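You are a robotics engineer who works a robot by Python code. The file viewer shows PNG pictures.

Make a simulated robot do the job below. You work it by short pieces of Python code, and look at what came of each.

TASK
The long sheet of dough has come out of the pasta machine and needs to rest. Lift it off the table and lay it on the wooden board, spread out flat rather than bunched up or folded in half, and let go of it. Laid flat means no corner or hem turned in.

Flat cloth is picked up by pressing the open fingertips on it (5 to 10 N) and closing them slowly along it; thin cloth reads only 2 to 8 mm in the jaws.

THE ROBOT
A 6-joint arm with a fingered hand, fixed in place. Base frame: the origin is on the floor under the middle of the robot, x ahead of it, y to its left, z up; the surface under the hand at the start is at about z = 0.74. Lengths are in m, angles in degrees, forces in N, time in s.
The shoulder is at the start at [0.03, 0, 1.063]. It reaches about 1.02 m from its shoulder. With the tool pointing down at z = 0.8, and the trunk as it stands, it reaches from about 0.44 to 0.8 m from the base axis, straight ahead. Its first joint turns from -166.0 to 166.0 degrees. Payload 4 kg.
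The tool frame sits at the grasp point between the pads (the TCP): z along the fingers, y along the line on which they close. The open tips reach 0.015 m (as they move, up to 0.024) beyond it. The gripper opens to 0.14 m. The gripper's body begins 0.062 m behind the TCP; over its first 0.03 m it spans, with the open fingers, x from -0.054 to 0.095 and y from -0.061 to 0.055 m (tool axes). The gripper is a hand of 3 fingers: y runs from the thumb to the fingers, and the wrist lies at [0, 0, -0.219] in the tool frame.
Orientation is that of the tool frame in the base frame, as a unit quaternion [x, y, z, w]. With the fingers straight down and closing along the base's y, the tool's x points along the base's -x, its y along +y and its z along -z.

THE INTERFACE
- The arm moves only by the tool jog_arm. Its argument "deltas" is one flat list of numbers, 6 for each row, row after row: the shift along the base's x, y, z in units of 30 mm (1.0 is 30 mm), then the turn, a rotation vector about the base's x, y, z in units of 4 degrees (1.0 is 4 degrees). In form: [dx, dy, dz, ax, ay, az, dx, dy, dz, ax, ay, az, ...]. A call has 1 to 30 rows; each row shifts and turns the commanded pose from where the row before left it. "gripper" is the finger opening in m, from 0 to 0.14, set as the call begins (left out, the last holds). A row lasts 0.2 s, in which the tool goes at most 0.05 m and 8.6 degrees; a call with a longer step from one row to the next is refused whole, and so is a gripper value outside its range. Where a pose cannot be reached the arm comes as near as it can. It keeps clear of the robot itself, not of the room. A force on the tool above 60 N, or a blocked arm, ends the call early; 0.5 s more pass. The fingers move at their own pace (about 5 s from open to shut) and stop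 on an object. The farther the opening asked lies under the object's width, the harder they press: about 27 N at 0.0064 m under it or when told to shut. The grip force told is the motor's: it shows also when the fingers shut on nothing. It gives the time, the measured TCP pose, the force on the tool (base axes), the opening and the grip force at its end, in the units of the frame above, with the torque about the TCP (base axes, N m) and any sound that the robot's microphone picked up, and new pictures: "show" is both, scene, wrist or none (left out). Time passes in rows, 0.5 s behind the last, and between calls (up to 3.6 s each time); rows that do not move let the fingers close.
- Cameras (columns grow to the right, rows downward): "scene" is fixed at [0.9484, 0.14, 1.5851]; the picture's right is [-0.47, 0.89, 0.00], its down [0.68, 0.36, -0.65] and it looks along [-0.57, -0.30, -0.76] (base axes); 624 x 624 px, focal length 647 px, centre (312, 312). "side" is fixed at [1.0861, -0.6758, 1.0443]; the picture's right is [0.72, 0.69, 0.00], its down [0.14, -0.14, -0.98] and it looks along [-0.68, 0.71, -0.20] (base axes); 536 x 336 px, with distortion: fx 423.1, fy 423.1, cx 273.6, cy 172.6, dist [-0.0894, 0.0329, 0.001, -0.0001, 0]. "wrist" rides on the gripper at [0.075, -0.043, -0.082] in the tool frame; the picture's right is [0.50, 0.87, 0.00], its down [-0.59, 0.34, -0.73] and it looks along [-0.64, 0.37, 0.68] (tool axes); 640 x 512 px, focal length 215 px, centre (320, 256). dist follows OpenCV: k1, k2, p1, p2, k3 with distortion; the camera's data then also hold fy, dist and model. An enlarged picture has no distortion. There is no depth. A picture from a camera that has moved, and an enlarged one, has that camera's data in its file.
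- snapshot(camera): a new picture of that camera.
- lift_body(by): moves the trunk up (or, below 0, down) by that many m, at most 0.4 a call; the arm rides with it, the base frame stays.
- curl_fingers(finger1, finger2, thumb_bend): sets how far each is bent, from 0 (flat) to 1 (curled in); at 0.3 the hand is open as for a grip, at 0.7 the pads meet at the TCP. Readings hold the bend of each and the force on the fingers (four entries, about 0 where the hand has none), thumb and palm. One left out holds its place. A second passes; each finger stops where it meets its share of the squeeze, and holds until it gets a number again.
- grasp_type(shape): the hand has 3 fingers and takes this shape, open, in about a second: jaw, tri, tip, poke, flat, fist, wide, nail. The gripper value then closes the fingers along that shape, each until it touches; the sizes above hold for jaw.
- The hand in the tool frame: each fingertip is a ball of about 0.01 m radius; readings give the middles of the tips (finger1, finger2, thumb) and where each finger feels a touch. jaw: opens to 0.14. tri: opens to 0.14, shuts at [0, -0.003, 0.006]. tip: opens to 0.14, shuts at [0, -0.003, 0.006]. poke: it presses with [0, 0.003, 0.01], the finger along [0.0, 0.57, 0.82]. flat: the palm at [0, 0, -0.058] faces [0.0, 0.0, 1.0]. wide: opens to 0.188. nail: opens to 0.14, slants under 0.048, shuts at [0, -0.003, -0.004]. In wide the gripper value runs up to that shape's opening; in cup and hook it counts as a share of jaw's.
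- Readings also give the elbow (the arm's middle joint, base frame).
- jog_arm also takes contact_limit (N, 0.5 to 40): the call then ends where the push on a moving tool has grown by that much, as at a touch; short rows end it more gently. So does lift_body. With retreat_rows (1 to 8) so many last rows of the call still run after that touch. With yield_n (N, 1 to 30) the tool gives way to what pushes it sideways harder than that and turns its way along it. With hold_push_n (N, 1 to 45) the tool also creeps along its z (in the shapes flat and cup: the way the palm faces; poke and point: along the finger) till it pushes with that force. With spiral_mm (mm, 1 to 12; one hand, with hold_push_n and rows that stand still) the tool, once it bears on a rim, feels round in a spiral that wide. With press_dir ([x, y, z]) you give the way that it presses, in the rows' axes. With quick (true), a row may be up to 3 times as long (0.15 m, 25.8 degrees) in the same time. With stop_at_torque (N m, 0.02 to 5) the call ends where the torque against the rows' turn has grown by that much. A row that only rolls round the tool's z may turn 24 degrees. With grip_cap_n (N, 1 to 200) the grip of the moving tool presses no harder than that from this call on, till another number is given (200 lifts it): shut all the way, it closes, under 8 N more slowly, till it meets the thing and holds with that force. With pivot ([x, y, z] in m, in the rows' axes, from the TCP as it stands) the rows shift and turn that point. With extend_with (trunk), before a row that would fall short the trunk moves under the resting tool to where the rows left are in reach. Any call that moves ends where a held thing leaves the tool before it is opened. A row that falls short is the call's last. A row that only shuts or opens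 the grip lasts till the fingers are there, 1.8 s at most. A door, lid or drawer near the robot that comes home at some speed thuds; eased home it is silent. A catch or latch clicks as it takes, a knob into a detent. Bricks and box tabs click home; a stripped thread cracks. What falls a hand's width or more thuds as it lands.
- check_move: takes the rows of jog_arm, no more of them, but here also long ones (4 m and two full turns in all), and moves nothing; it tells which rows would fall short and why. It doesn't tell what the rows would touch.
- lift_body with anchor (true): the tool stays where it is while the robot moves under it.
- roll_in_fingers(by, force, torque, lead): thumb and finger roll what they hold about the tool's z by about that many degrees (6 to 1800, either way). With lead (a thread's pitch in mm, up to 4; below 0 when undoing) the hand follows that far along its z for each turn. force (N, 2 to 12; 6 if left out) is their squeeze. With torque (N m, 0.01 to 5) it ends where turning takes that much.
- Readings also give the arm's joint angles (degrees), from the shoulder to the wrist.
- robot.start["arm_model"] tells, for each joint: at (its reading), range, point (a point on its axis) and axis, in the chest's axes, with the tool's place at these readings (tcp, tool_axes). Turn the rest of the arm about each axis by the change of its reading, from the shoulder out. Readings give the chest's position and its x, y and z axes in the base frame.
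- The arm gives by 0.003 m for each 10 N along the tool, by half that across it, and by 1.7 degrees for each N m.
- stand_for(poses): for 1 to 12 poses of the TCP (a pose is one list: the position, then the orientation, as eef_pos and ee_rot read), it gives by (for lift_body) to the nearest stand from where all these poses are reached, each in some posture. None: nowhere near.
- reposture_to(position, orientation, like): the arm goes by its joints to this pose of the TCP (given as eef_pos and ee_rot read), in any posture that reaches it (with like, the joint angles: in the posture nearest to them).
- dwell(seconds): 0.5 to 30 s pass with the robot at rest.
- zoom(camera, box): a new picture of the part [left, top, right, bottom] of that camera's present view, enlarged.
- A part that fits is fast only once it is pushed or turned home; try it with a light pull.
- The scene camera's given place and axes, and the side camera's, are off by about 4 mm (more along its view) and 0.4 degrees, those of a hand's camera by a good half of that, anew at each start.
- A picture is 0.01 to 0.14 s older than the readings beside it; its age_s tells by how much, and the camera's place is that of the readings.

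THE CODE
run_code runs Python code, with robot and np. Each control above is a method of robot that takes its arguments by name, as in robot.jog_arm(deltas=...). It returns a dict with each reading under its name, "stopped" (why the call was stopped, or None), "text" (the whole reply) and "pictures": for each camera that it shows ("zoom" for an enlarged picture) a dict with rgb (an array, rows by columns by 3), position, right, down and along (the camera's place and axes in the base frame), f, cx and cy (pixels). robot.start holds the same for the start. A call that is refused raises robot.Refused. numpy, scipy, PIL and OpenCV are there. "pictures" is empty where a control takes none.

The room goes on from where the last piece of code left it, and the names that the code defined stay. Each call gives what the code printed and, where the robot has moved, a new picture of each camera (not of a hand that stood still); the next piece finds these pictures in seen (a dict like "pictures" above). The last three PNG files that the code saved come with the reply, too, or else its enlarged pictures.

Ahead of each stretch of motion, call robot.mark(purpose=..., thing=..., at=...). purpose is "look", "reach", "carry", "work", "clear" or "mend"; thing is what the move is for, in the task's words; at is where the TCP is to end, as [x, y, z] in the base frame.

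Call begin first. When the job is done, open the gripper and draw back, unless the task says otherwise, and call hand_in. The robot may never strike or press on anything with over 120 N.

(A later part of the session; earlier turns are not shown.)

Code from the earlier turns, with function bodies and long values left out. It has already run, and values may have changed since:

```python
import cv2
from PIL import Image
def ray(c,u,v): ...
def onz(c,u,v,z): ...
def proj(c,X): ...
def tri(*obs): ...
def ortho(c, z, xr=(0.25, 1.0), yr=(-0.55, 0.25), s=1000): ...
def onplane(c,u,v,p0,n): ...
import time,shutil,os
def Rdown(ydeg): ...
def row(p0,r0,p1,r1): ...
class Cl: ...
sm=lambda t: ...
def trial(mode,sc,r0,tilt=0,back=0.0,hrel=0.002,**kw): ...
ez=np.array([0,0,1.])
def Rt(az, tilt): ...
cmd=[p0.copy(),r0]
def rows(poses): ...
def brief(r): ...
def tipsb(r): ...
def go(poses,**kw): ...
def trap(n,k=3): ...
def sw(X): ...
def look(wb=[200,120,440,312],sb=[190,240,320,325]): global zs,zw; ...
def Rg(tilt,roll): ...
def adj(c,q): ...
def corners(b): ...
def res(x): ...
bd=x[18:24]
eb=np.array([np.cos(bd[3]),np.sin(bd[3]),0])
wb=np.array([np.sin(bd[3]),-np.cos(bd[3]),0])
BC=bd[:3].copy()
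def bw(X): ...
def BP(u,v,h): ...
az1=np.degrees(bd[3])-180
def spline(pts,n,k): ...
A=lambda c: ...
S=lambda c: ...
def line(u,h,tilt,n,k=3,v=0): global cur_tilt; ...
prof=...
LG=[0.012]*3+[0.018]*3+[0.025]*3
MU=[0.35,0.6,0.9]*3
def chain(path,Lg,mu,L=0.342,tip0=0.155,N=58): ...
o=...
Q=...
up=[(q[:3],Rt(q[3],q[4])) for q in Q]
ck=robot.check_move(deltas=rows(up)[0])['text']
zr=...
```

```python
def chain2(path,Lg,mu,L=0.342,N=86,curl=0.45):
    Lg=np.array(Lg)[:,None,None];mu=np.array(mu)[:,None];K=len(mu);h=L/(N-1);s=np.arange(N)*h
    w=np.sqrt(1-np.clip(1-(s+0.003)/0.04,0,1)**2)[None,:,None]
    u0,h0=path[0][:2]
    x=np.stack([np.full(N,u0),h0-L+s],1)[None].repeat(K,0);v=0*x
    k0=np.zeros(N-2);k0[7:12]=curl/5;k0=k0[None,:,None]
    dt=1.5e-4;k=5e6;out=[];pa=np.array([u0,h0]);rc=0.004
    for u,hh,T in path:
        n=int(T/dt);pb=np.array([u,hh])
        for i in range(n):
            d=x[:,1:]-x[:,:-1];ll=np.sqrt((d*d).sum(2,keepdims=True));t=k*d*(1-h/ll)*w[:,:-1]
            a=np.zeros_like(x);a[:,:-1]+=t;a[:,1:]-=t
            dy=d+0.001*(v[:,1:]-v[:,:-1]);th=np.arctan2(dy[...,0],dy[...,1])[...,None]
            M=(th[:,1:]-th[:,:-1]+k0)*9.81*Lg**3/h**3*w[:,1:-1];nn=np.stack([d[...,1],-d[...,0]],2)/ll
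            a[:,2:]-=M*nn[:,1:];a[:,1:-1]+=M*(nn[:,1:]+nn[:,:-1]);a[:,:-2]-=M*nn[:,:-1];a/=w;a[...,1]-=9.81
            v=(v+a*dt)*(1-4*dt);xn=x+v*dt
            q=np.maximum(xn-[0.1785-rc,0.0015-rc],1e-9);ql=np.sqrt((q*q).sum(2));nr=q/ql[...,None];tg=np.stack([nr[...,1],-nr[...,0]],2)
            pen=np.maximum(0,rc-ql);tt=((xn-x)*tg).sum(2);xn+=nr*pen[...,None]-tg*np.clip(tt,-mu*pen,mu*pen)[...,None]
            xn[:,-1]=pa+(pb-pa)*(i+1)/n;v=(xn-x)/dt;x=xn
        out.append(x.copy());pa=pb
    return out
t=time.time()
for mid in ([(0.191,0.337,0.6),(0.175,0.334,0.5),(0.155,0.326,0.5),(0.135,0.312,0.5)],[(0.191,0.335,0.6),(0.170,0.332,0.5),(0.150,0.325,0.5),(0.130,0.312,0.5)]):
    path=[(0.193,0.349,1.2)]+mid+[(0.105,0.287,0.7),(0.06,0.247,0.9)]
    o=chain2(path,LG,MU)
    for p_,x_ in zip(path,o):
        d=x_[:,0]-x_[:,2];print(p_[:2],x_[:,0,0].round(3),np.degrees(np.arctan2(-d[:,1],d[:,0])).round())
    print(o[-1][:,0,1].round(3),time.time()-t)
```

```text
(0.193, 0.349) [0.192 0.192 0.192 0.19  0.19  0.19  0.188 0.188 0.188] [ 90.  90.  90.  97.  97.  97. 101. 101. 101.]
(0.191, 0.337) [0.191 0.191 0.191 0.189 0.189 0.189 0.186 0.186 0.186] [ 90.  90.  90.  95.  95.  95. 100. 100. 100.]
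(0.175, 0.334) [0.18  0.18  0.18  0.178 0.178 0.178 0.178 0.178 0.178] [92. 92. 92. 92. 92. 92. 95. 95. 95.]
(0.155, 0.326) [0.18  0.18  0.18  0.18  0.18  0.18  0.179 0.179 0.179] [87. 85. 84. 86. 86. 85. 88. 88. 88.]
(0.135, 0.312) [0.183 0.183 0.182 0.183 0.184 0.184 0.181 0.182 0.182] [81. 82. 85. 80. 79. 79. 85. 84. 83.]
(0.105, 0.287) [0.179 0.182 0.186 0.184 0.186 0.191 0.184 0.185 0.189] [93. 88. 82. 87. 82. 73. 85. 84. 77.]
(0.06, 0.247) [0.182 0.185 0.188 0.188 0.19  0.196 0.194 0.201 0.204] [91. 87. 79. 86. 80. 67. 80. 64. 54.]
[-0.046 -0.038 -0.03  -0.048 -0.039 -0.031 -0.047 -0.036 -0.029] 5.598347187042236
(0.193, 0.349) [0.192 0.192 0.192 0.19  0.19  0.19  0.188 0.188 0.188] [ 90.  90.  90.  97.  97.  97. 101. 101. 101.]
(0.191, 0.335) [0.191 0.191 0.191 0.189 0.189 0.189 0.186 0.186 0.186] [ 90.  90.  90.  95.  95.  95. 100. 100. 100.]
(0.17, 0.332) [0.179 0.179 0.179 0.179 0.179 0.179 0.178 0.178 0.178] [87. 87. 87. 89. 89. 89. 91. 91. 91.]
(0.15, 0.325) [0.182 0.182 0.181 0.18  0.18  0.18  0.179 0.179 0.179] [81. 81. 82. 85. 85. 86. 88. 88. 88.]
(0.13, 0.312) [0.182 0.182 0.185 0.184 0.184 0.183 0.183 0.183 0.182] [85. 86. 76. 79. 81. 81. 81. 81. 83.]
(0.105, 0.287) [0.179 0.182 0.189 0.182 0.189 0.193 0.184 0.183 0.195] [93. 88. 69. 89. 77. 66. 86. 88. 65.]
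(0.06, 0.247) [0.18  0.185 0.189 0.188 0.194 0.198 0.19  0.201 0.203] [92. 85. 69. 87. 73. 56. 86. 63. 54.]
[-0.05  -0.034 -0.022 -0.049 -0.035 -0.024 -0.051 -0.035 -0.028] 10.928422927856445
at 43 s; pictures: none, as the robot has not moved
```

```python
for mid in ([(0.177,0.344,0.5),(0.170,0.340,0.4),(0.160,0.336,0.4),(0.145,0.328,0.4),(0.125,0.314,0.5)],
            [(0.177,0.342,0.6),(0.165,0.340,0.4),(0.150,0.336,0.4),(0.135,0.328,0.4),(0.117,0.314,0.5)]):
  for curl in (0.45,0.9):
    path=[(0.179,0.349,1.2)]+mid+[(0.090,0.288,0.7),(0.05,0.25,0.9)]
    o=chain2(path,LG,MU,curl=curl)
    for p_,x_ in list(zip(path,o)):
        d=x_[:,0]-x_[:,2];print(p_[:2],x_[:,0,0].round(3),np.degrees(np.arctan2(-d[:,1],d[:,0])).round())
    print(o[-1][:,0,1].round(3))
```

```text
(0.179, 0.349) [0.178 0.178 0.179 0.177 0.177 0.177 0.177 0.177 0.177] [92. 92. 91. 97. 95. 96. 98. 99. 99.]
(0.177, 0.344) [0.178 0.178 0.178 0.178 0.178 0.178 0.178 0.177 0.177] [ 89.  89.  87.  91.  92.  91.  96. 122. 122.]
(0.17, 0.34) [0.179 0.179 0.179 0.179 0.179 0.179 0.178 0.177 0.177] [ 82.  82.  82.  86.  86.  86.  90. 135. 135.]
(0.16, 0.336) [0.18  0.181 0.181 0.18  0.18  0.18  0.179 0.177 0.177] [ 76.  75.  74.  80.  80.  80.  86. 144. 144.]
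(0.145, 0.328) [0.184 0.184 0.184 0.183 0.183 0.183 0.181 0.177 0.177] [ 72.  71.  68.  74.  73.  73.  81. 158. 158.]
(0.125, 0.314) [0.186 0.184 0.19  0.186 0.188 0.19  0.184 0.177 0.177] [ 74.  76.  40.  73.  67.  51.  77. 178. 178.]
(0.09, 0.288) [0.185 0.191 0.19  0.189 0.192 0.195 0.189 0.177 0.177] [  82.   61.   38.   74.   67.   28.   76. -156. -156.]
(0.05, 0.25) [0.188 0.191 0.19  0.196 0.198 0.195 0.201 0.177 0.177] [  79.   59.   38.   65.   55.   27.   58. -118. -118.]
[-0.029 -0.017 -0.009 -0.03  -0.024 -0.008 -0.031  0.001  0.001]
(0.179, 0.349) [0.178 0.178 0.179 0.175 0.176 0.176 0.169 0.17  0.17 ] [ 92.  92.  91. 101.  99.  98. 109. 110. 110.]
(0.177, 0.344) [0.178 0.178 0.178 0.175 0.176 0.176 0.169 0.17  0.17 ] [ 88.  87.  88. 128. 127. 126. 123. 123. 123.]
(0.17, 0.34) [0.179 0.179 0.179 0.175 0.176 0.176 0.169 0.17  0.17 ] [ 82.  82.  82. 142. 141. 141. 135. 135. 135.]
(0.16, 0.336) [0.181 0.181 0.181 0.175 0.176 0.176 0.167 0.17  0.17 ] [ 75.  75.  74. 153. 152. 151. 144. 143. 143.]
(0.145, 0.328) [0.183 0.183 0.183 0.148 0.176 0.176 0.143 0.17  0.17 ] [ 74.  73.  70. 176. 171. 170. 165. 158. 158.]
(0.125, 0.314) [0.185 0.183 0.187 0.114 0.176 0.176 0.111 0.169 0.17 ] [  77.   80.   60. -180. -161. -162. -180.  178.  178.]
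(0.09, 0.288) [0.183 0.191 0.192 0.114 0.176 0.176 0.11  0.168 0.17 ] [  87.   63.   42. -180. -134. -128.  179. -175. -164.]
(0.05, 0.25) [0.184 0.191 0.192 0.114 0.189 0.182 0.11  0.168 0.17 ] [  85.   63.   43. -180.   91.   98.  180. -180. -160.]
[-0.034 -0.019 -0.01   0.001 -0.056 -0.051  0.001  0.002  0.003]
(0.179, 0.349) [0.178 0.178 0.179 0.177 0.177 0.177 0.177 0.177 0.177] [92. 92. 91. 97. 95. 96. 98. 99. 99.]
(0.177, 0.342) [0.179 0.179 0.179 0.178 0.178 0.178 0.178 0.177 0.177] [ 88.  88.  88.  91.  91.  91.  96. 130. 130.]
(0.165, 0.34) [0.179 0.179 0.179 0.179 0.179 0.179 0.179 0.177 0.177] [ 79.  79.  79.  82.  81.  82.  88. 133. 133.]
(0.15, 0.336) [0.182 0.182 0.182 0.181 0.181 0.181 0.18  0.177 0.177] [ 65.  63.  60.  72.  71.  70.  80. 139. 139.]
(0.135, 0.328) [0.186 0.185 0.185 0.183 0.184 0.185 0.182 0.177 0.177] [ 53.  45.  45.  66.  62.  51.  75. 151. 151.]
(0.117, 0.314) [0.189 0.188 0.188 0.187 0.19  0.189 0.184 0.177 0.177] [ 42.  21.  18.  64.  36.  24.  75. 170. 170.]
(0.09, 0.288) [0.191 0.188 0.188 0.193 0.192 0.19  0.192 0.177 0.177] [  29.   21.   18.   62.   17.    9.   68. -157. -157.]
(0.05, 0.25) [0.191 0.188 0.188 0.198 0.192 0.19  0.2   0.177 0.177] [  29.   21.   18.   55.   17.    8.   59. -118. -118.]
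[-0.006 -0.003 -0.002 -0.023 -0.003 -0.001 -0.031  0.001  0.001]
(0.179, 0.349) [0.178 0.178 0.179 0.175 0.176 0.176 0.169 0.17  0.17 ] [ 92.  92.  91. 101.  99.  98. 109. 110. 110.]
(0.177, 0.342) [0.179 0.179 0.179 0.175 0.176 0.176 0.169 0.17  0.17 ] [ 88.  88.  88. 136. 135. 134. 130. 130. 130.]
(0.165, 0.34) [0.179 0.179 0.179 0.175 0.176 0.176 0.169 0.17  0.17 ] [ 80.  80.  80. 141. 140. 139. 133. 133. 133.]
(0.15, 0.336) [0.182 0.182 0.182 0.175 0.176 0.176 0.165 0.17  0.17 ] [ 65.  64.  61. 149. 148. 147. 142. 140. 140.]
(0.135, 0.328) [0.185 0.185 0.185 0.175 0.176 0.176 0.133 0.17  0.17 ] [ 58.  46.  44. 165. 163. 162. 165. 153. 153.]
(0.117, 0.314) [0.189 0.188 0.188 0.107 0.176 0.176 0.101 0.17  0.17 ] [  43.   22.   18. -180. -170. -171. -180.  173.  173.]
(0.09, 0.288) [0.191 0.188 0.188 0.105 0.176 0.176 0.101 0.169 0.17 ] [  33.   21.   18.  180. -134. -128.  178. -166. -166.]
(0.05, 0.25) [0.191 0.188 0.188 0.105 0.186 0.187 0.101 0.169 0.17 ] [  33.   21.   18. -180.   95.   87. -180. -166. -160.]
[-0.007 -0.003 -0.002  0.001 -0.05  -0.052  0.001  0.002  0.003]
at 43 s; pictures: none, as the robot has not moved
```

```python
LG=[0.014]*3+[0.02]*3+[0.026]*3;MU=[0.4,0.6,0.9]*3
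for mid in ([(0.150,0.336,0.5),(0.130,0.329,0.4),(0.107,0.314,0.5),(0.077,0.288,0.6),(0.036,0.25,0.8)],
            [(0.150,0.336,0.5),(0.133,0.328,0.4),(0.112,0.313,0.5),(0.083,0.288,0.6),(0.042,0.25,0.8)]):
    path=[(0.193,0.349,1.0),(0.192,0.338,0.6),(0.175,0.338,0.5)]+mid
    o=chain2(path,LG,MU,curl=0.4)
    print(o[-1][:,0,0].round(3),o[-1][:,0,1].round(3))
```

```text
[0.188 0.188 0.189 0.192 0.191 0.19  0.196 0.193 0.192] [-0.001 -0.003 -0.003 -0.001 -0.     0.    -0.003 -0.001 -0.   ]
[0.191 0.189 0.189 0.196 0.192 0.191 0.204 0.199 0.193] [-0.003 -0.003 -0.003 -0.006 -0.003  0.    -0.016 -0.004 -0.001]
at 43 s; pictures: none, as the robot has not moved
```

```python
uh=[(0.183,0.352),(0.186,0.351),(0.188,0.349),(0.189,0.346),(0.189,0.343),(0.188,0.3405),(0.184,0.340),(0.178,0.340),(0.171,0.340),(0.163,0.3397),(0.154,0.339),(0.144,0.338),(0.134,0.335),(0.124,0.331),(0.113,0.3245),(0.101,0.316),(0.091,0.308),(0.081,0.299),(0.071,0.290),(0.061,0.281),(0.051,0.2715),(0.041,0.262),(0.031,0.2525),(0.022,0.2437),(0.015,0.2368),(0.010,0.232),(0.008,0.230)]
lay=[(BP(u,0,h),Rt(az1,10+7*max(0,(0.335-h)/0.105))) for u,h in uh];cur_tilt=17
robot.mark(purpose='carry',thing='sheet of dough',at=[float(v) for v in BP(-0.15,0,0.035)])
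r=go(lay);brief(r);print(bw(np.array(r['eef_pos'])))
look(wb=[0,0,400,320],sb=[200,70,420,270])
zr=robot.zoom(camera='scene',box=[380,340,540,500])['pictures']['zoom']
```

```text
stopped None
time_s 49.0
eef_pos [0.5041, 0.0054, 0.9921]
wrist_force [0.5, 1.1, -1.9]
width 0.0227
gripper_force 21.9
finger forces [0.0, 0.1, 0.1, 0.0, 0.0, 0.1]
fingertips [[0.0107, 0.0058, -0.0001], [-0.0108, 0.0067, 0.0001], [0.0001, -0.0175, 0.0032]]
tips base [[0.5161, 0.0061, 0.9939], [0.4981, -0.0057, 0.994], [0.4961, 0.019, 0.9839]]
[0.0054 0.0021 0.2279]
at 50 s; pictures: scene, wrist, side, 078_zoom.png, 079_zoom.png, 080_zoom.png
```

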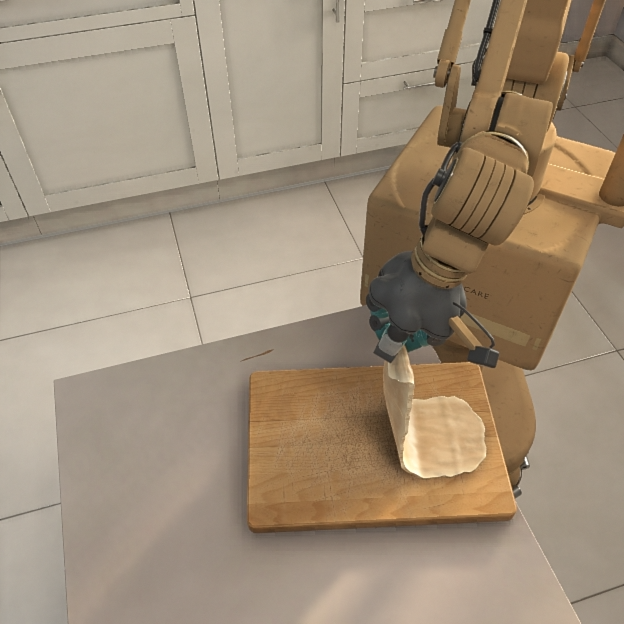

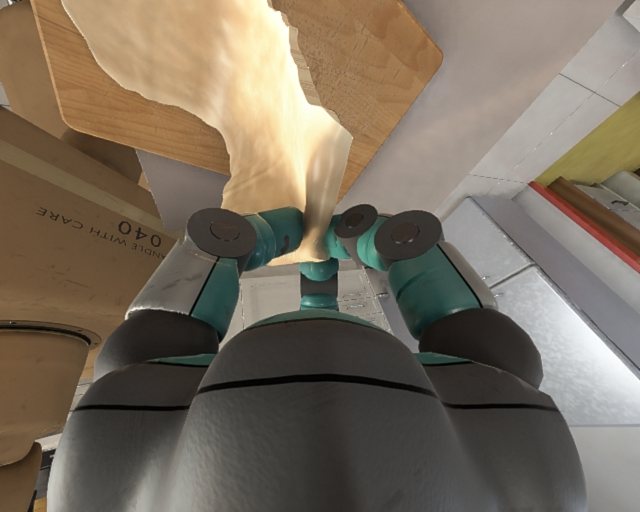

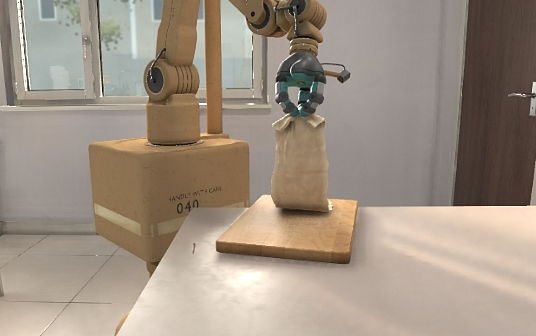

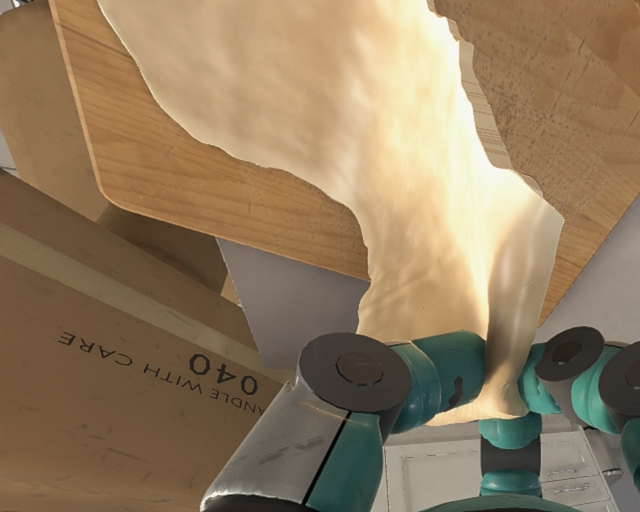

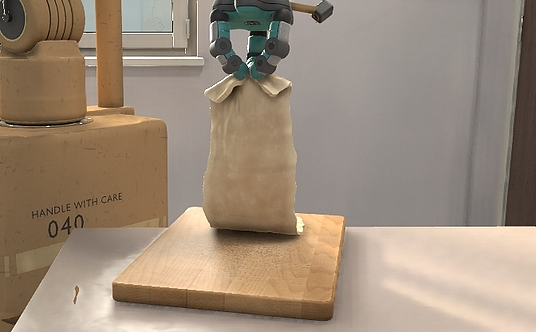

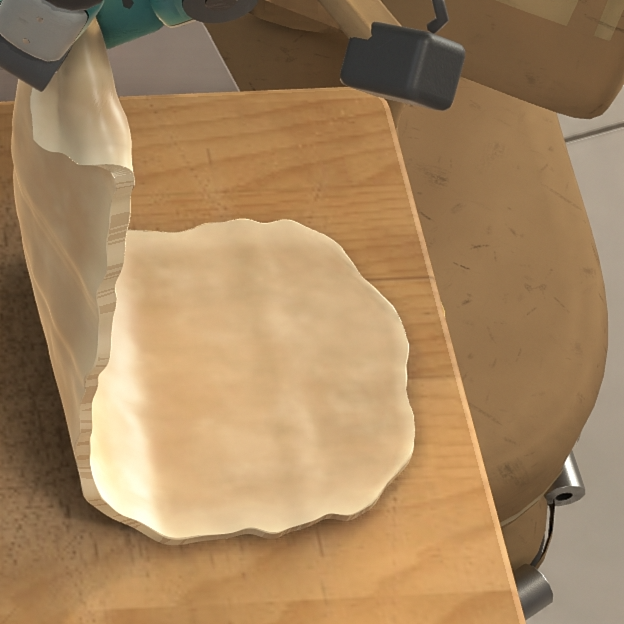

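```python
print([bw(onz(A(zr),*uv,BC[2]+0.005)) for uv in [(408,345),(414,430)]])
Q=spline([[*cmd[0],az1,17],[*BP(-0.05,0,0.170),az1,24],[*BP(-0.11,0,0.105),az1,33],[*BP(-0.145,0,0.065),az1,39],[*BP(-0.163,0,0.040),az1,42]],22,6)
lay=[(q[:3],Rt(q[3],q[4])) for q in Q];cur_tilt=42
ck=robot.check_move(deltas=rows(lay)[0])['text'];print(ck,rows(lay)[1:])
print('camera',bw(lay[-1][0]+lay[-1][1].apply([0.075,-0.043,-0.082])))
if 'every row is in reach' in ck:
    robot.mark(purpose='carry',thing='sheet of dough',at=[float(v) for v in Q[-1,:3]])
    r=go(lay);brief(r);print(bw(np.array(r['eef_pos'])))
    look(wb=[120,20,520,340],sb=[235,195,345,270])
    zr=robot.zoom(camera='scene',box=[215,370,345,500])['pictures']['zoom']
```

```text
[array([ 0.1594, -0.0018,  0.005 ]), array([0.1539, 0.0326, 0.005 ])]
every row is in reach
fingertips at the last pose, as now bent (base frame): [[0.601, -0.139, 0.805], [0.582, -0.151, 0.806], [0.584, -0.132, 0.788]] (np.float64(0.01507075614829162), np.float64(1.7341360184041301))
camera [-0.0762  0.075   0.0722]
stopped None
time_s 54.3
eef_pos [0.5898, -0.141, 0.8003]
wrist_force [-1.2, 0.1, -0.2]
width 0.0218
gripper_force 22.2
finger forces [0.0, 0.0, 0.1, 0.0, 0.1, 0.0]
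fingertips [[0.0107, 0.0058, -0.0001], [-0.0106, 0.0069, 0.0009], [0.0001, -0.0175, 0.0032]]
tips base [[0.6012, -0.1392, 0.8043], [0.5836, -0.1513, 0.8043], [0.5843, -0.1316, 0.7862]]
[-0.1642  0.0006  0.0361]
at 54 s; pictures: scene, wrist, side, 084_zoom.png, 085_zoom.png, 086_zoom.png
```

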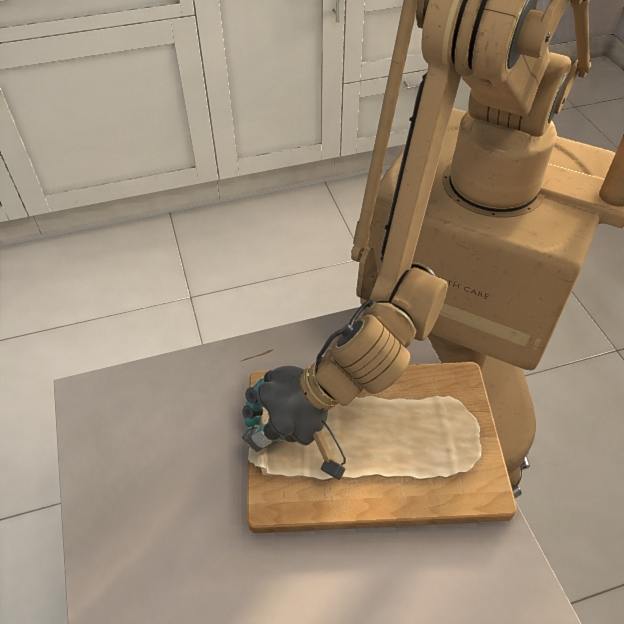

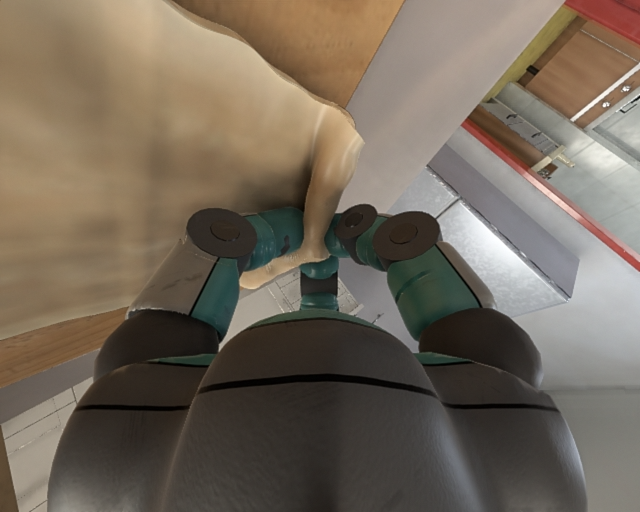

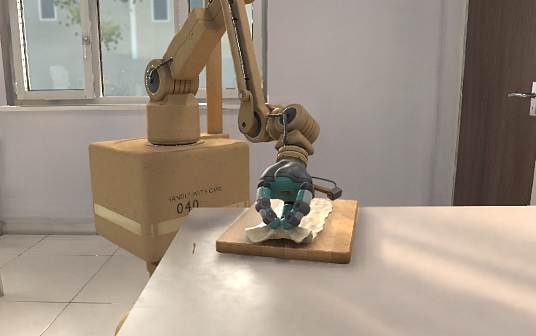

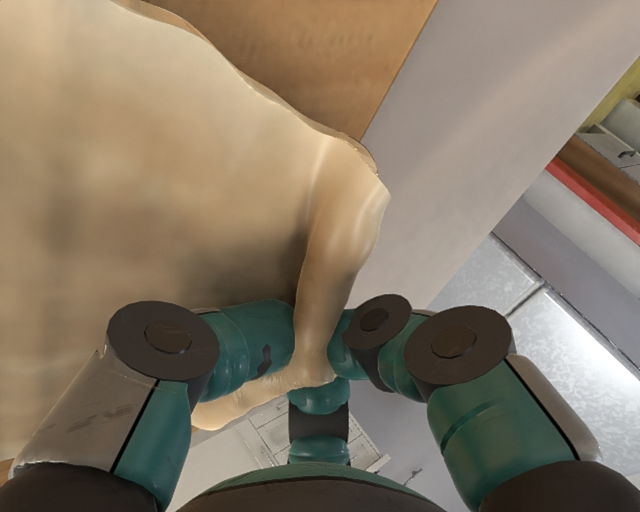

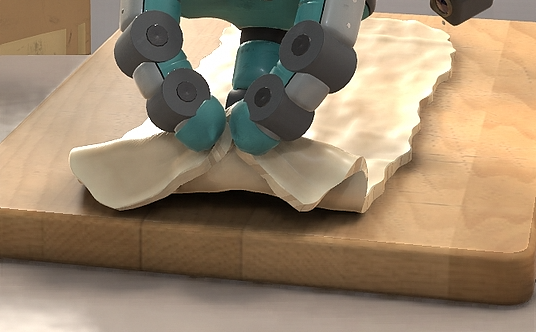

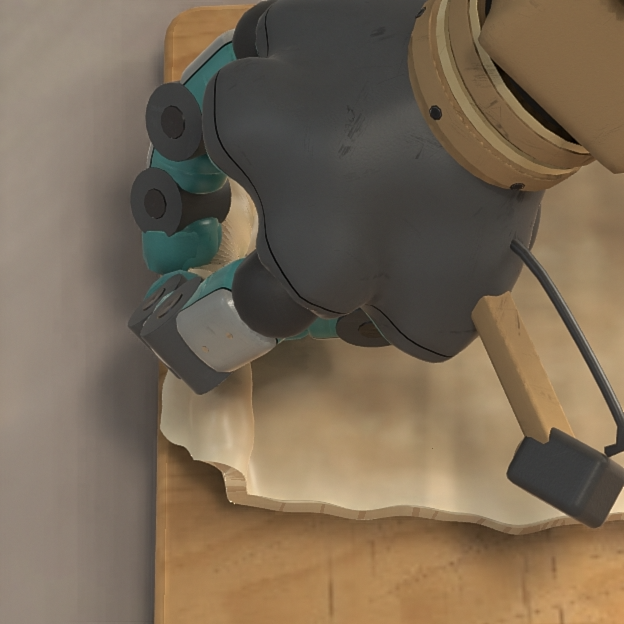

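```python
poses=[(BP(u,0,h),Rt(az1,t)) for u,h,t in [(-0.165,0.041,42),(-0.168,0.043,41),(-0.172,0.045,39),(-0.176,0.046,36),(-0.180,0.047,33),(-0.182,0.047,30)]];cur_tilt=30
robot.mark(purpose='clear',thing='sheet of dough',at=[float(v) for v in poses[-1][0]])
r=go(poses,gripper=0.052);brief(r);print(bw(np.array(r['eef_pos'])),[bw(t) for t in tipsb(r)])
look(wb=[120,20,520,340],sb=[235,195,345,270])
zr=robot.zoom(camera='scene',box=[205,370,335,500])['pictures']['zoom']
```

```text
stopped None
time_s 55.9
eef_pos [0.5963, -0.1561, 0.8078]
wrist_force [-0.4, 0.1, -0.3]
width 0.0538
gripper_force 0.1
finger forces [0.1, 0.0, 0.1, 0.0, 0.1, 0.0]
fingertips [[0.0307, 0.0174, 0.005], [-0.0324, 0.018, 0.006], [0.0, -0.0372, 0.0047]]
tips base [[0.6317, -0.1554, 0.8122], [0.5781, -0.1887, 0.8116], [0.5809, -0.1305, 0.7851]]
[-0.1805 -0.0016  0.0436] [array([-0.198 ,  0.0291,  0.048 ]), array([-0.1991, -0.034 ,  0.0474]), array([-0.1506, -0.0017,  0.0209])]
at 56 s; pictures: scene, wrist, side, 089_zoom.png, 090_zoom.png, 091_zoom.png
```

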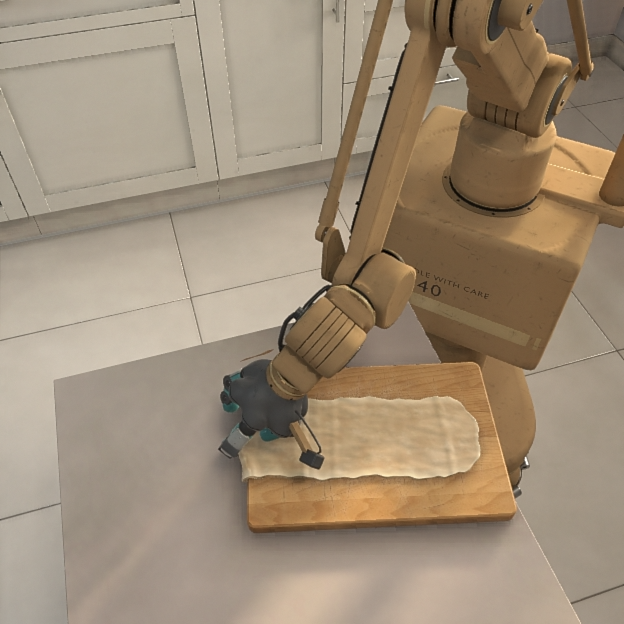

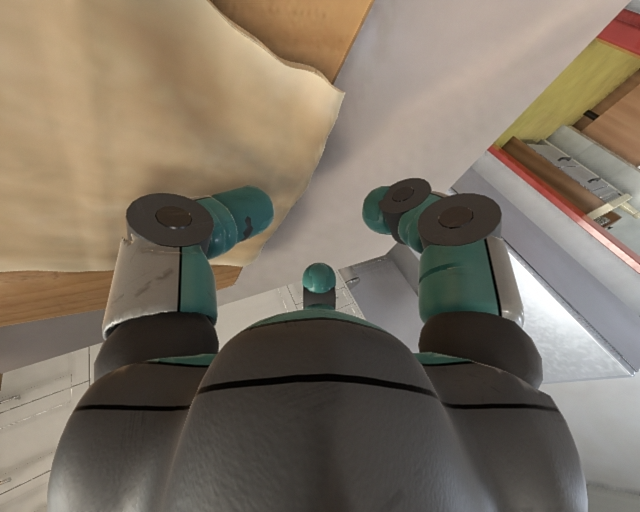

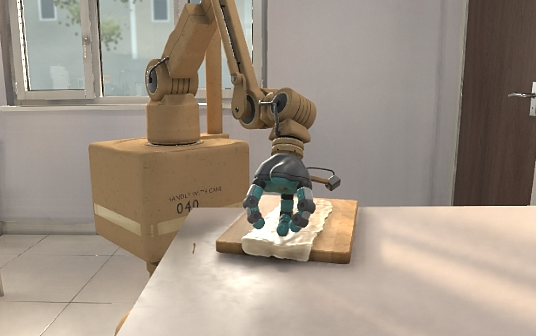

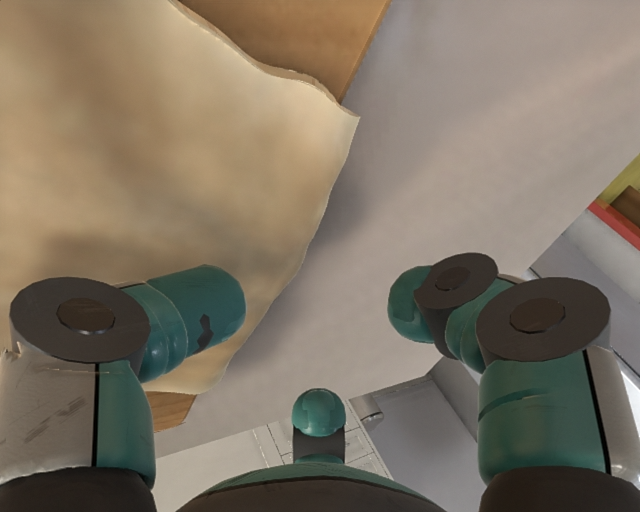

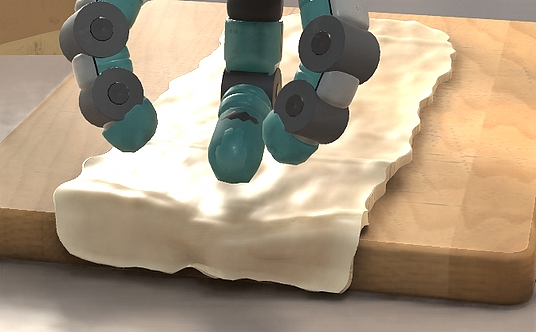

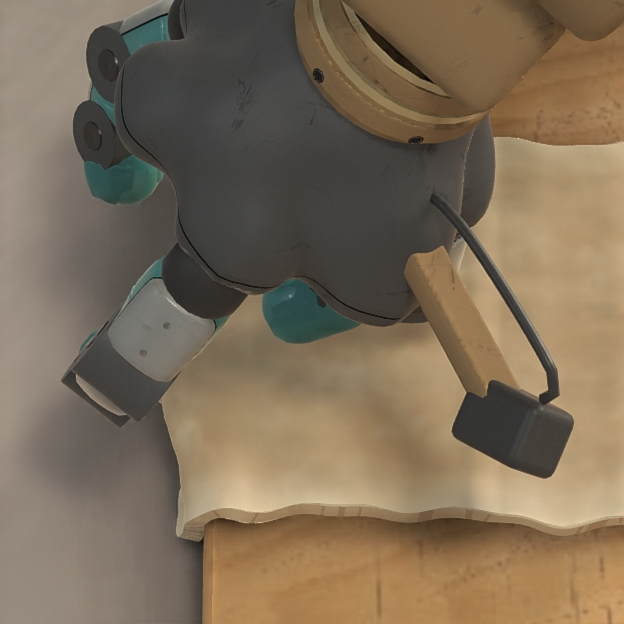

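```python
zt=robot.zoom(camera='scene',box=[380,360,540,520])['pictures']['zoom']
Q=spline([[*cmd[0],az1,30],[*BP(-0.14,0.001,0.062),az1,25],[*BP(-0.04,0.004,0.064),az1,12],[*BP(0.055,0.007,0.05),az1,2],[*BP(0.082,0.008,0.030),az1,0.5]],14,4)
mv=[(q[:3],Rt(q[3],q[4])) for q in Q];cur_tilt=0.5
ck=robot.check_move(deltas=rows(mv+[(BP(0.082,0.008,0.02),Rt(az1,0.5)),(BP(0.12,0.008,0.02),Rt(az1,0.5))])[0])['text'];print(ck,rows(mv)[1:])
if 'every row is in reach' in ck:
    robot.mark(purpose='reach',thing='sheet of dough',at=[float(v) for v in BP(0.082,0.008,0.019)])
    r=go(mv);brief(r);print(bw(np.array(r['eef_pos'])),[bw(t) for t in tipsb(r)])
    look(wb=[120,20,520,340],sb=[235,170,375,270])
```

```text
every row is in reach
fingertips at the last pose, as now bent (base frame): [[0.486, 0.107, 0.776], [0.432, 0.074, 0.775], [0.432, 0.138, 0.776]] (np.float64(0.025975841276741504), np.float64(3.324077574103336))
stopped None
time_s 59.1
eef_pos [0.4716, 0.0749, 0.7907]
wrist_force [0.4, -0.6, -0.1]
width 0.0531
gripper_force 0.1
finger forces [0.1, 0.0, 0.0, 0.1, 0.0, 0.1]
fingertips [[0.0307, 0.0174, 0.005], [-0.0324, 0.018, 0.006], [0.0, -0.0372, 0.0047]]
tips base [[0.5069, 0.0757, 0.7858], [0.4531, 0.0428, 0.7849], [0.4525, 0.1068, 0.7857]]
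[0.0818 0.0099 0.0265] [array([0.0643, 0.0406, 0.0216]), array([ 0.0637, -0.0224,  0.0207]), array([0.119 , 0.0099, 0.0215])]
at 59 s; pictures: scene, wrist, side, 093_zoom.png, 096_zoom.png, 097_zoom.png
```

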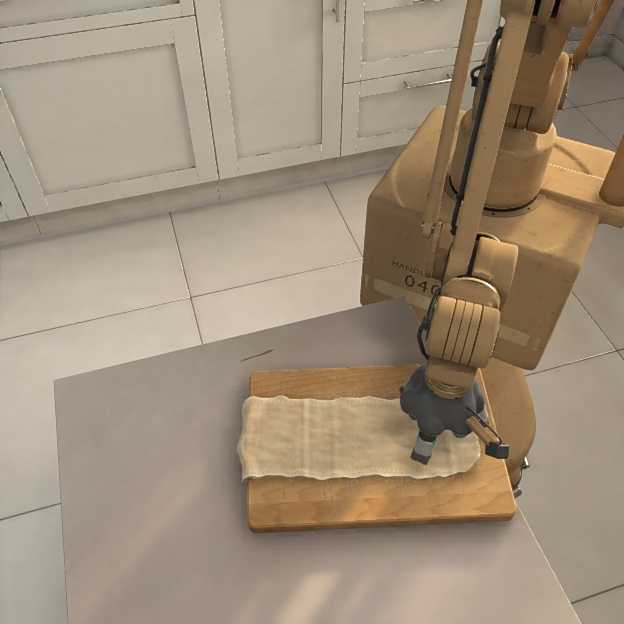

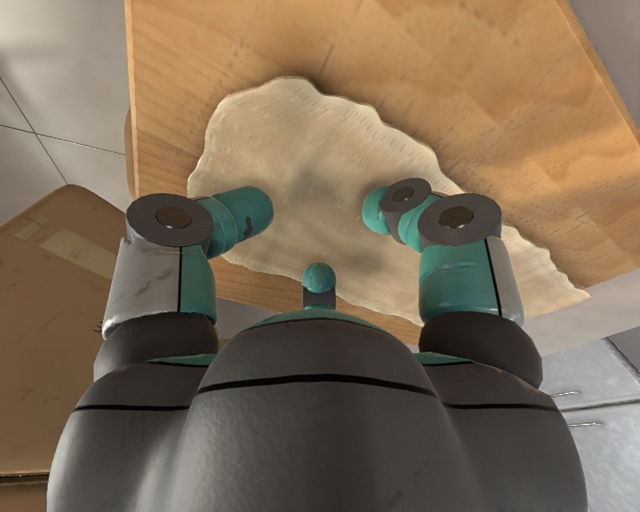

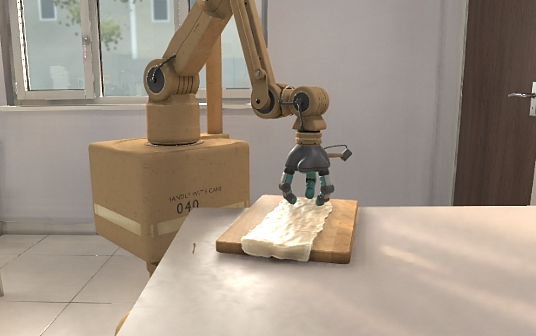

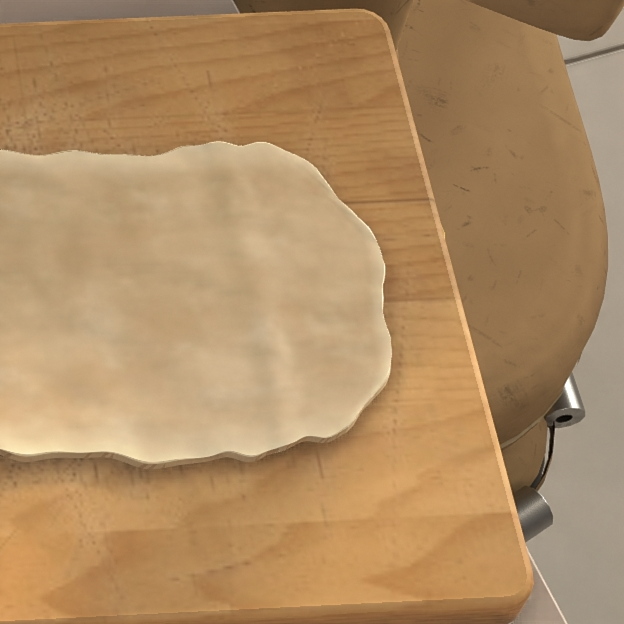

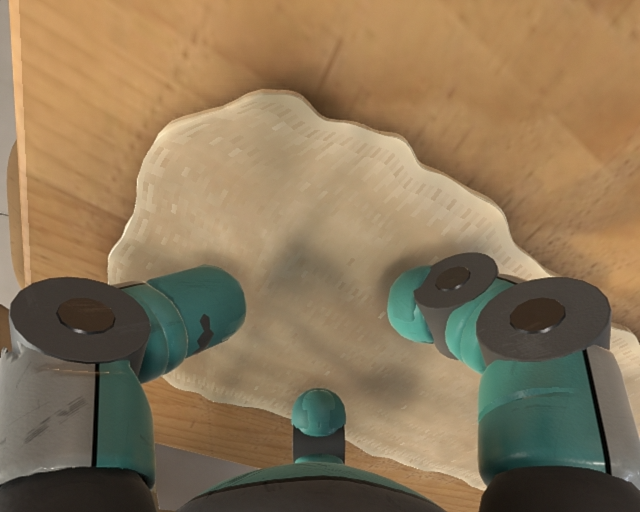

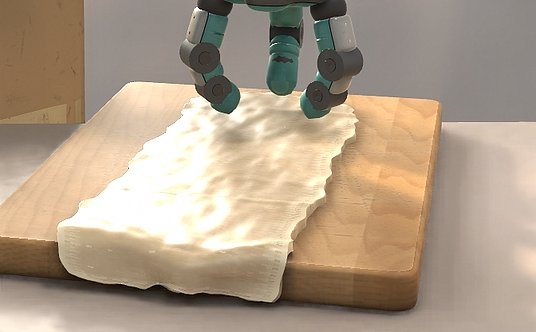

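```python
print([bw(onz(A(zt),*uv,BC[2]+0.005)) for uv in [(384,265),(391,355)]])
robot.mark(purpose='work',thing='sheet of dough',at=[float(v) for v in BP(0.112,0.009,0.019)])
r=go([(BP(0.082,0.008,h),Rt(az1,0.5)) for h in (0.027,0.025,0.023,0.021,0.019,0.017)],contact_limit=3)
print(r['stopped'],r['wrist_force'],r['wrist_torque'],bw(np.array(r['eef_pos'])))
if r['stopped']:
    cmd[1]=Rt(az1,0.5);pa=cmd[0].copy()
    r=go([(pa,cmd[1])]+[(pa+eb*0.030*t,cmd[1]) for t in trap(12,3)],hold_push_n=5)
    brief(r);print(r['wrist_torque'],bw(np.array(r['eef_pos'])))
look(wb=[60,20,460,340],sb=[235,170,375,270])
zr=robot.zoom(camera='scene',box=[225,285,535,595])['pictures']['zoom']
```

```text
[array([ 0.1508, -0.0031,  0.005 ]), array([0.1454, 0.0333, 0.005 ])]
stopped in row 6: the force on the tool changed by as much as was asked; the commanded pose now lies on the row's line, as far along as the tool got [-0.8, -0.6, 3.7] [0.08, 0.03, 0.0] [0.0819 0.0084 0.018 ]
stopped None
time_s 63.8
eef_pos [0.4556, 0.0993, 0.7816]
wrist_force [1.9, -2.4, 4.8]
width 0.052
gripper_force 0.1
finger forces [0.0, 0.1, 0.0, 0.0, 0.0, 0.1]
fingertips [[0.0307, 0.0174, 0.005], [-0.0309, 0.0175, 0.0057], [-0.0004, -0.036, 0.0048]]
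tips base [[0.4909, 0.1001, 0.7766], [0.4381, 0.0683, 0.7762], [0.4367, 0.1299, 0.7765]]
[0.04, 0.07, 0.01] [0.1109 0.0087 0.0174]
at 64 s; pictures: scene, wrist, side, 101_zoom.png, 102_zoom.png, 103_zoom.png
```

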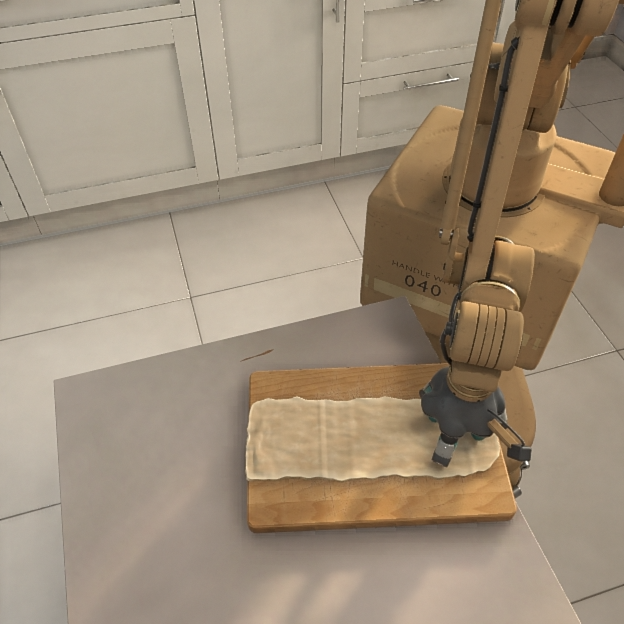

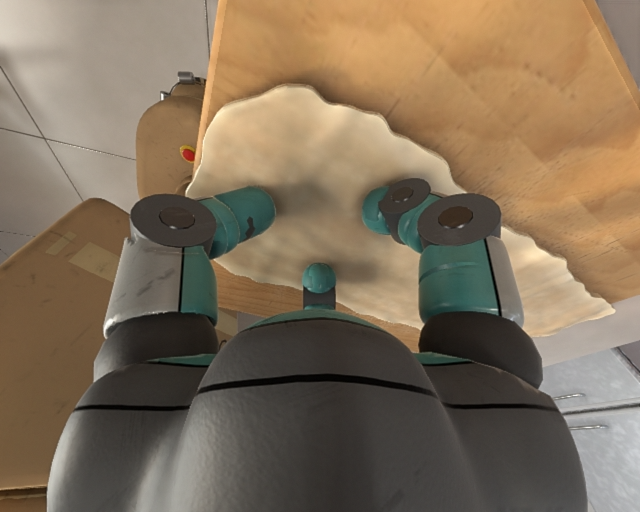

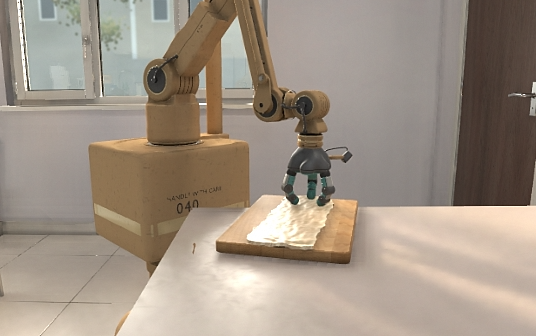

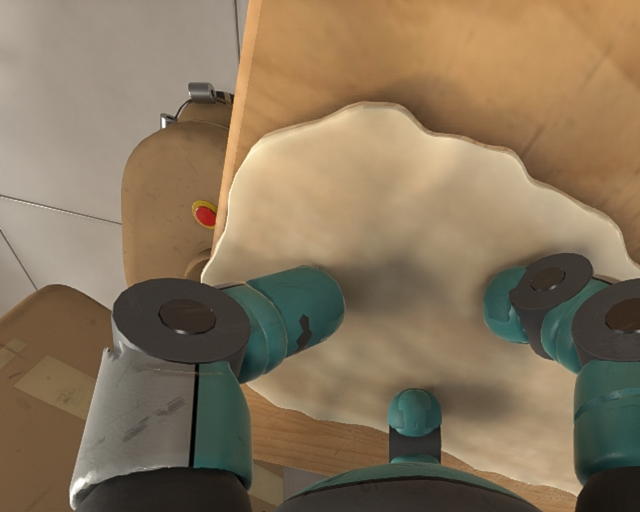

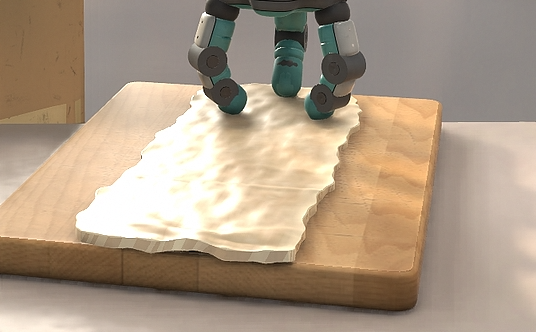

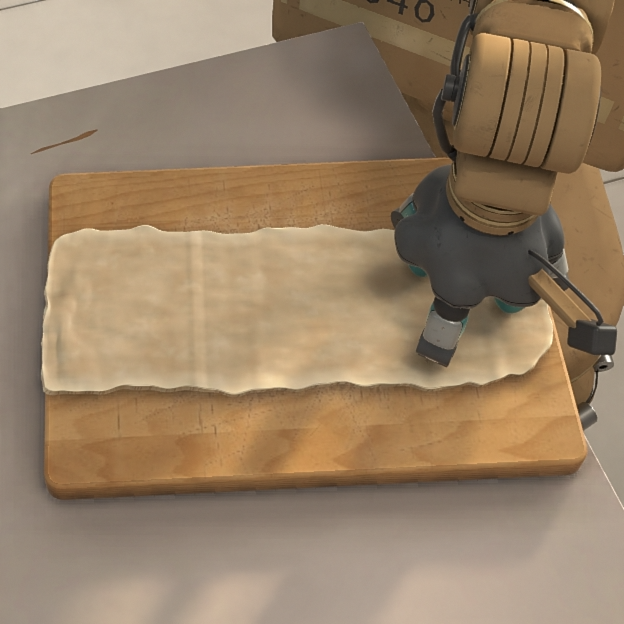

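```python
cmd[1]=Rt(az1,0.5);pa=cmd[0].copy()
robot.mark(purpose='clear',thing='sheet of dough',at=[float(v) for v in pa+ez*0.24])
r=go([(pa+ez*h,cmd[1]) for h in (0.004,0.012,0.025)])
r=go([(pa+ez*(0.025+0.215*t),cmd[1]) for t in trap(14,3)],gripper=0.14);brief(r)
za=robot.zoom(camera='side',box=[235,205,325,265])['pictures']['zoom']
zr=robot.zoom(camera='scene',box=[235,300,535,600])['pictures']['zoom']
im=zr['rgb'].copy();cv2.polylines(im,[proj(A(zr),corners(bd)).astype(np.int32)],True,(0,0,255),1)
ze=robot.zoom(camera='scene',box=[225,380,345,500])['pictures']['zoom']
Image.fromarray(za['rgb']).save('a.png');Image.fromarray(im).save('b.png');Image.fromarray(ze['rgb']).save('c.png')
```

```text
stopped None
time_s 67.9
eef_pos [0.4561, 0.0992, 1.0194]
wrist_force [0.6, -0.5, -0.2]
width 0.1392
gripper_force 0.0
finger forces [0.1, 0.1, 0.0, 0.0, 0.0, 0.0]
fingertips [[0.0699, 0.0395, 0.0051], [-0.07, 0.0403, 0.0058], [-0.0002, -0.0811, 0.0045]]
tips base [[0.5364, 0.1013, 1.0145], [0.4168, 0.0286, 1.0141], [0.4142, 0.1686, 1.0143]]
at 68 s; pictures: scene, wrist, side, a.png, b.png, c.png
```

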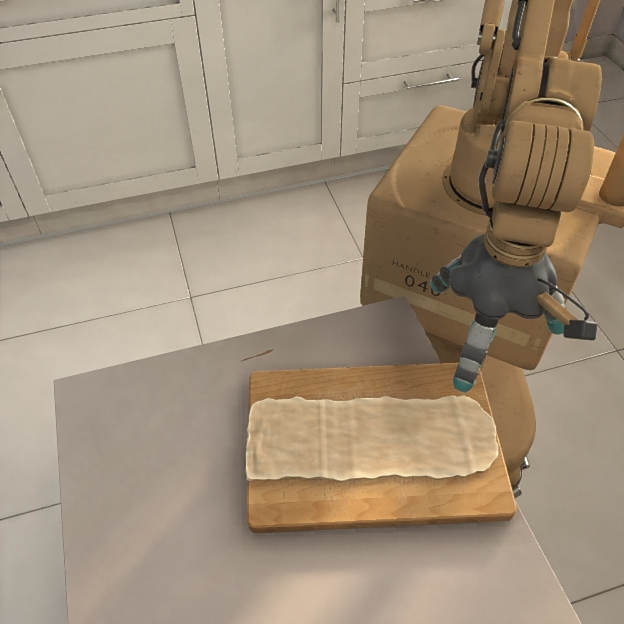

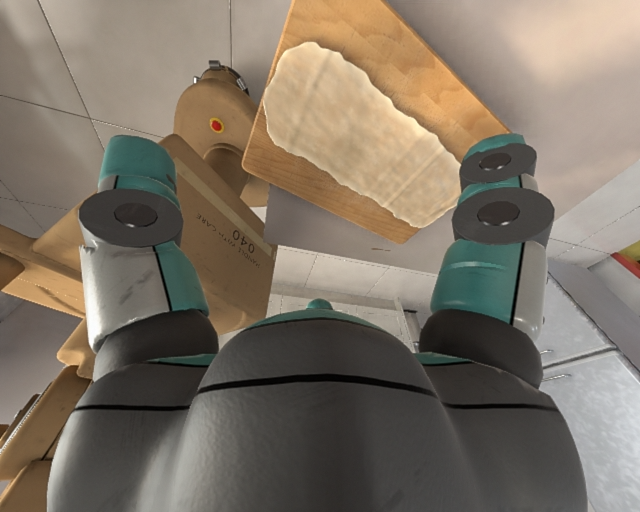

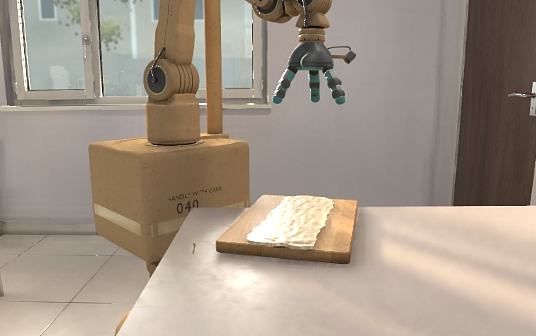

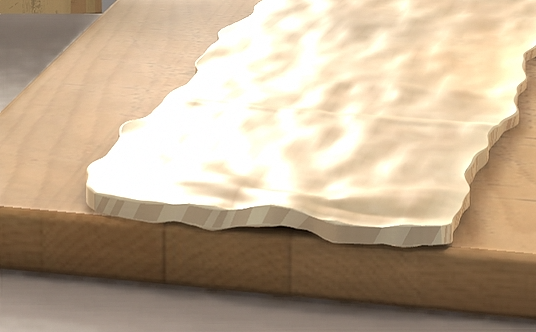

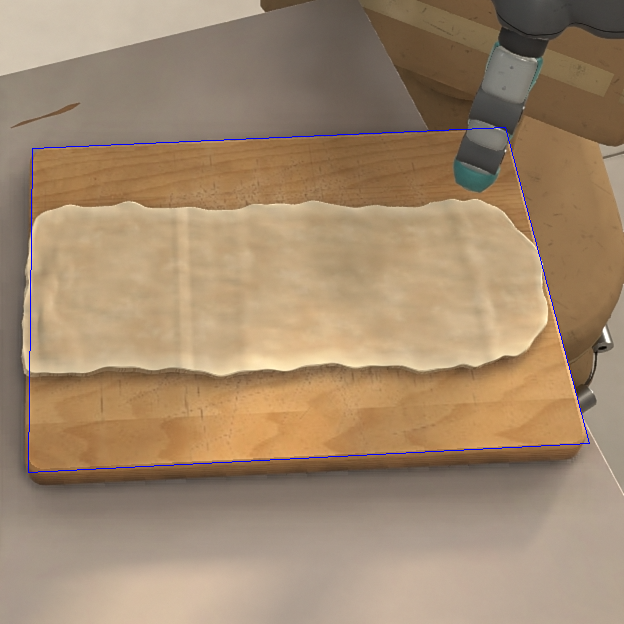

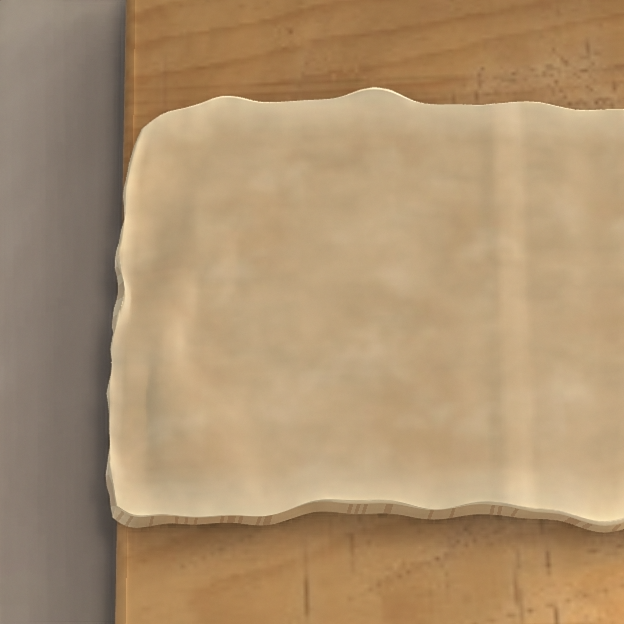

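Request:
hand_in()

```text
Handed in.
```

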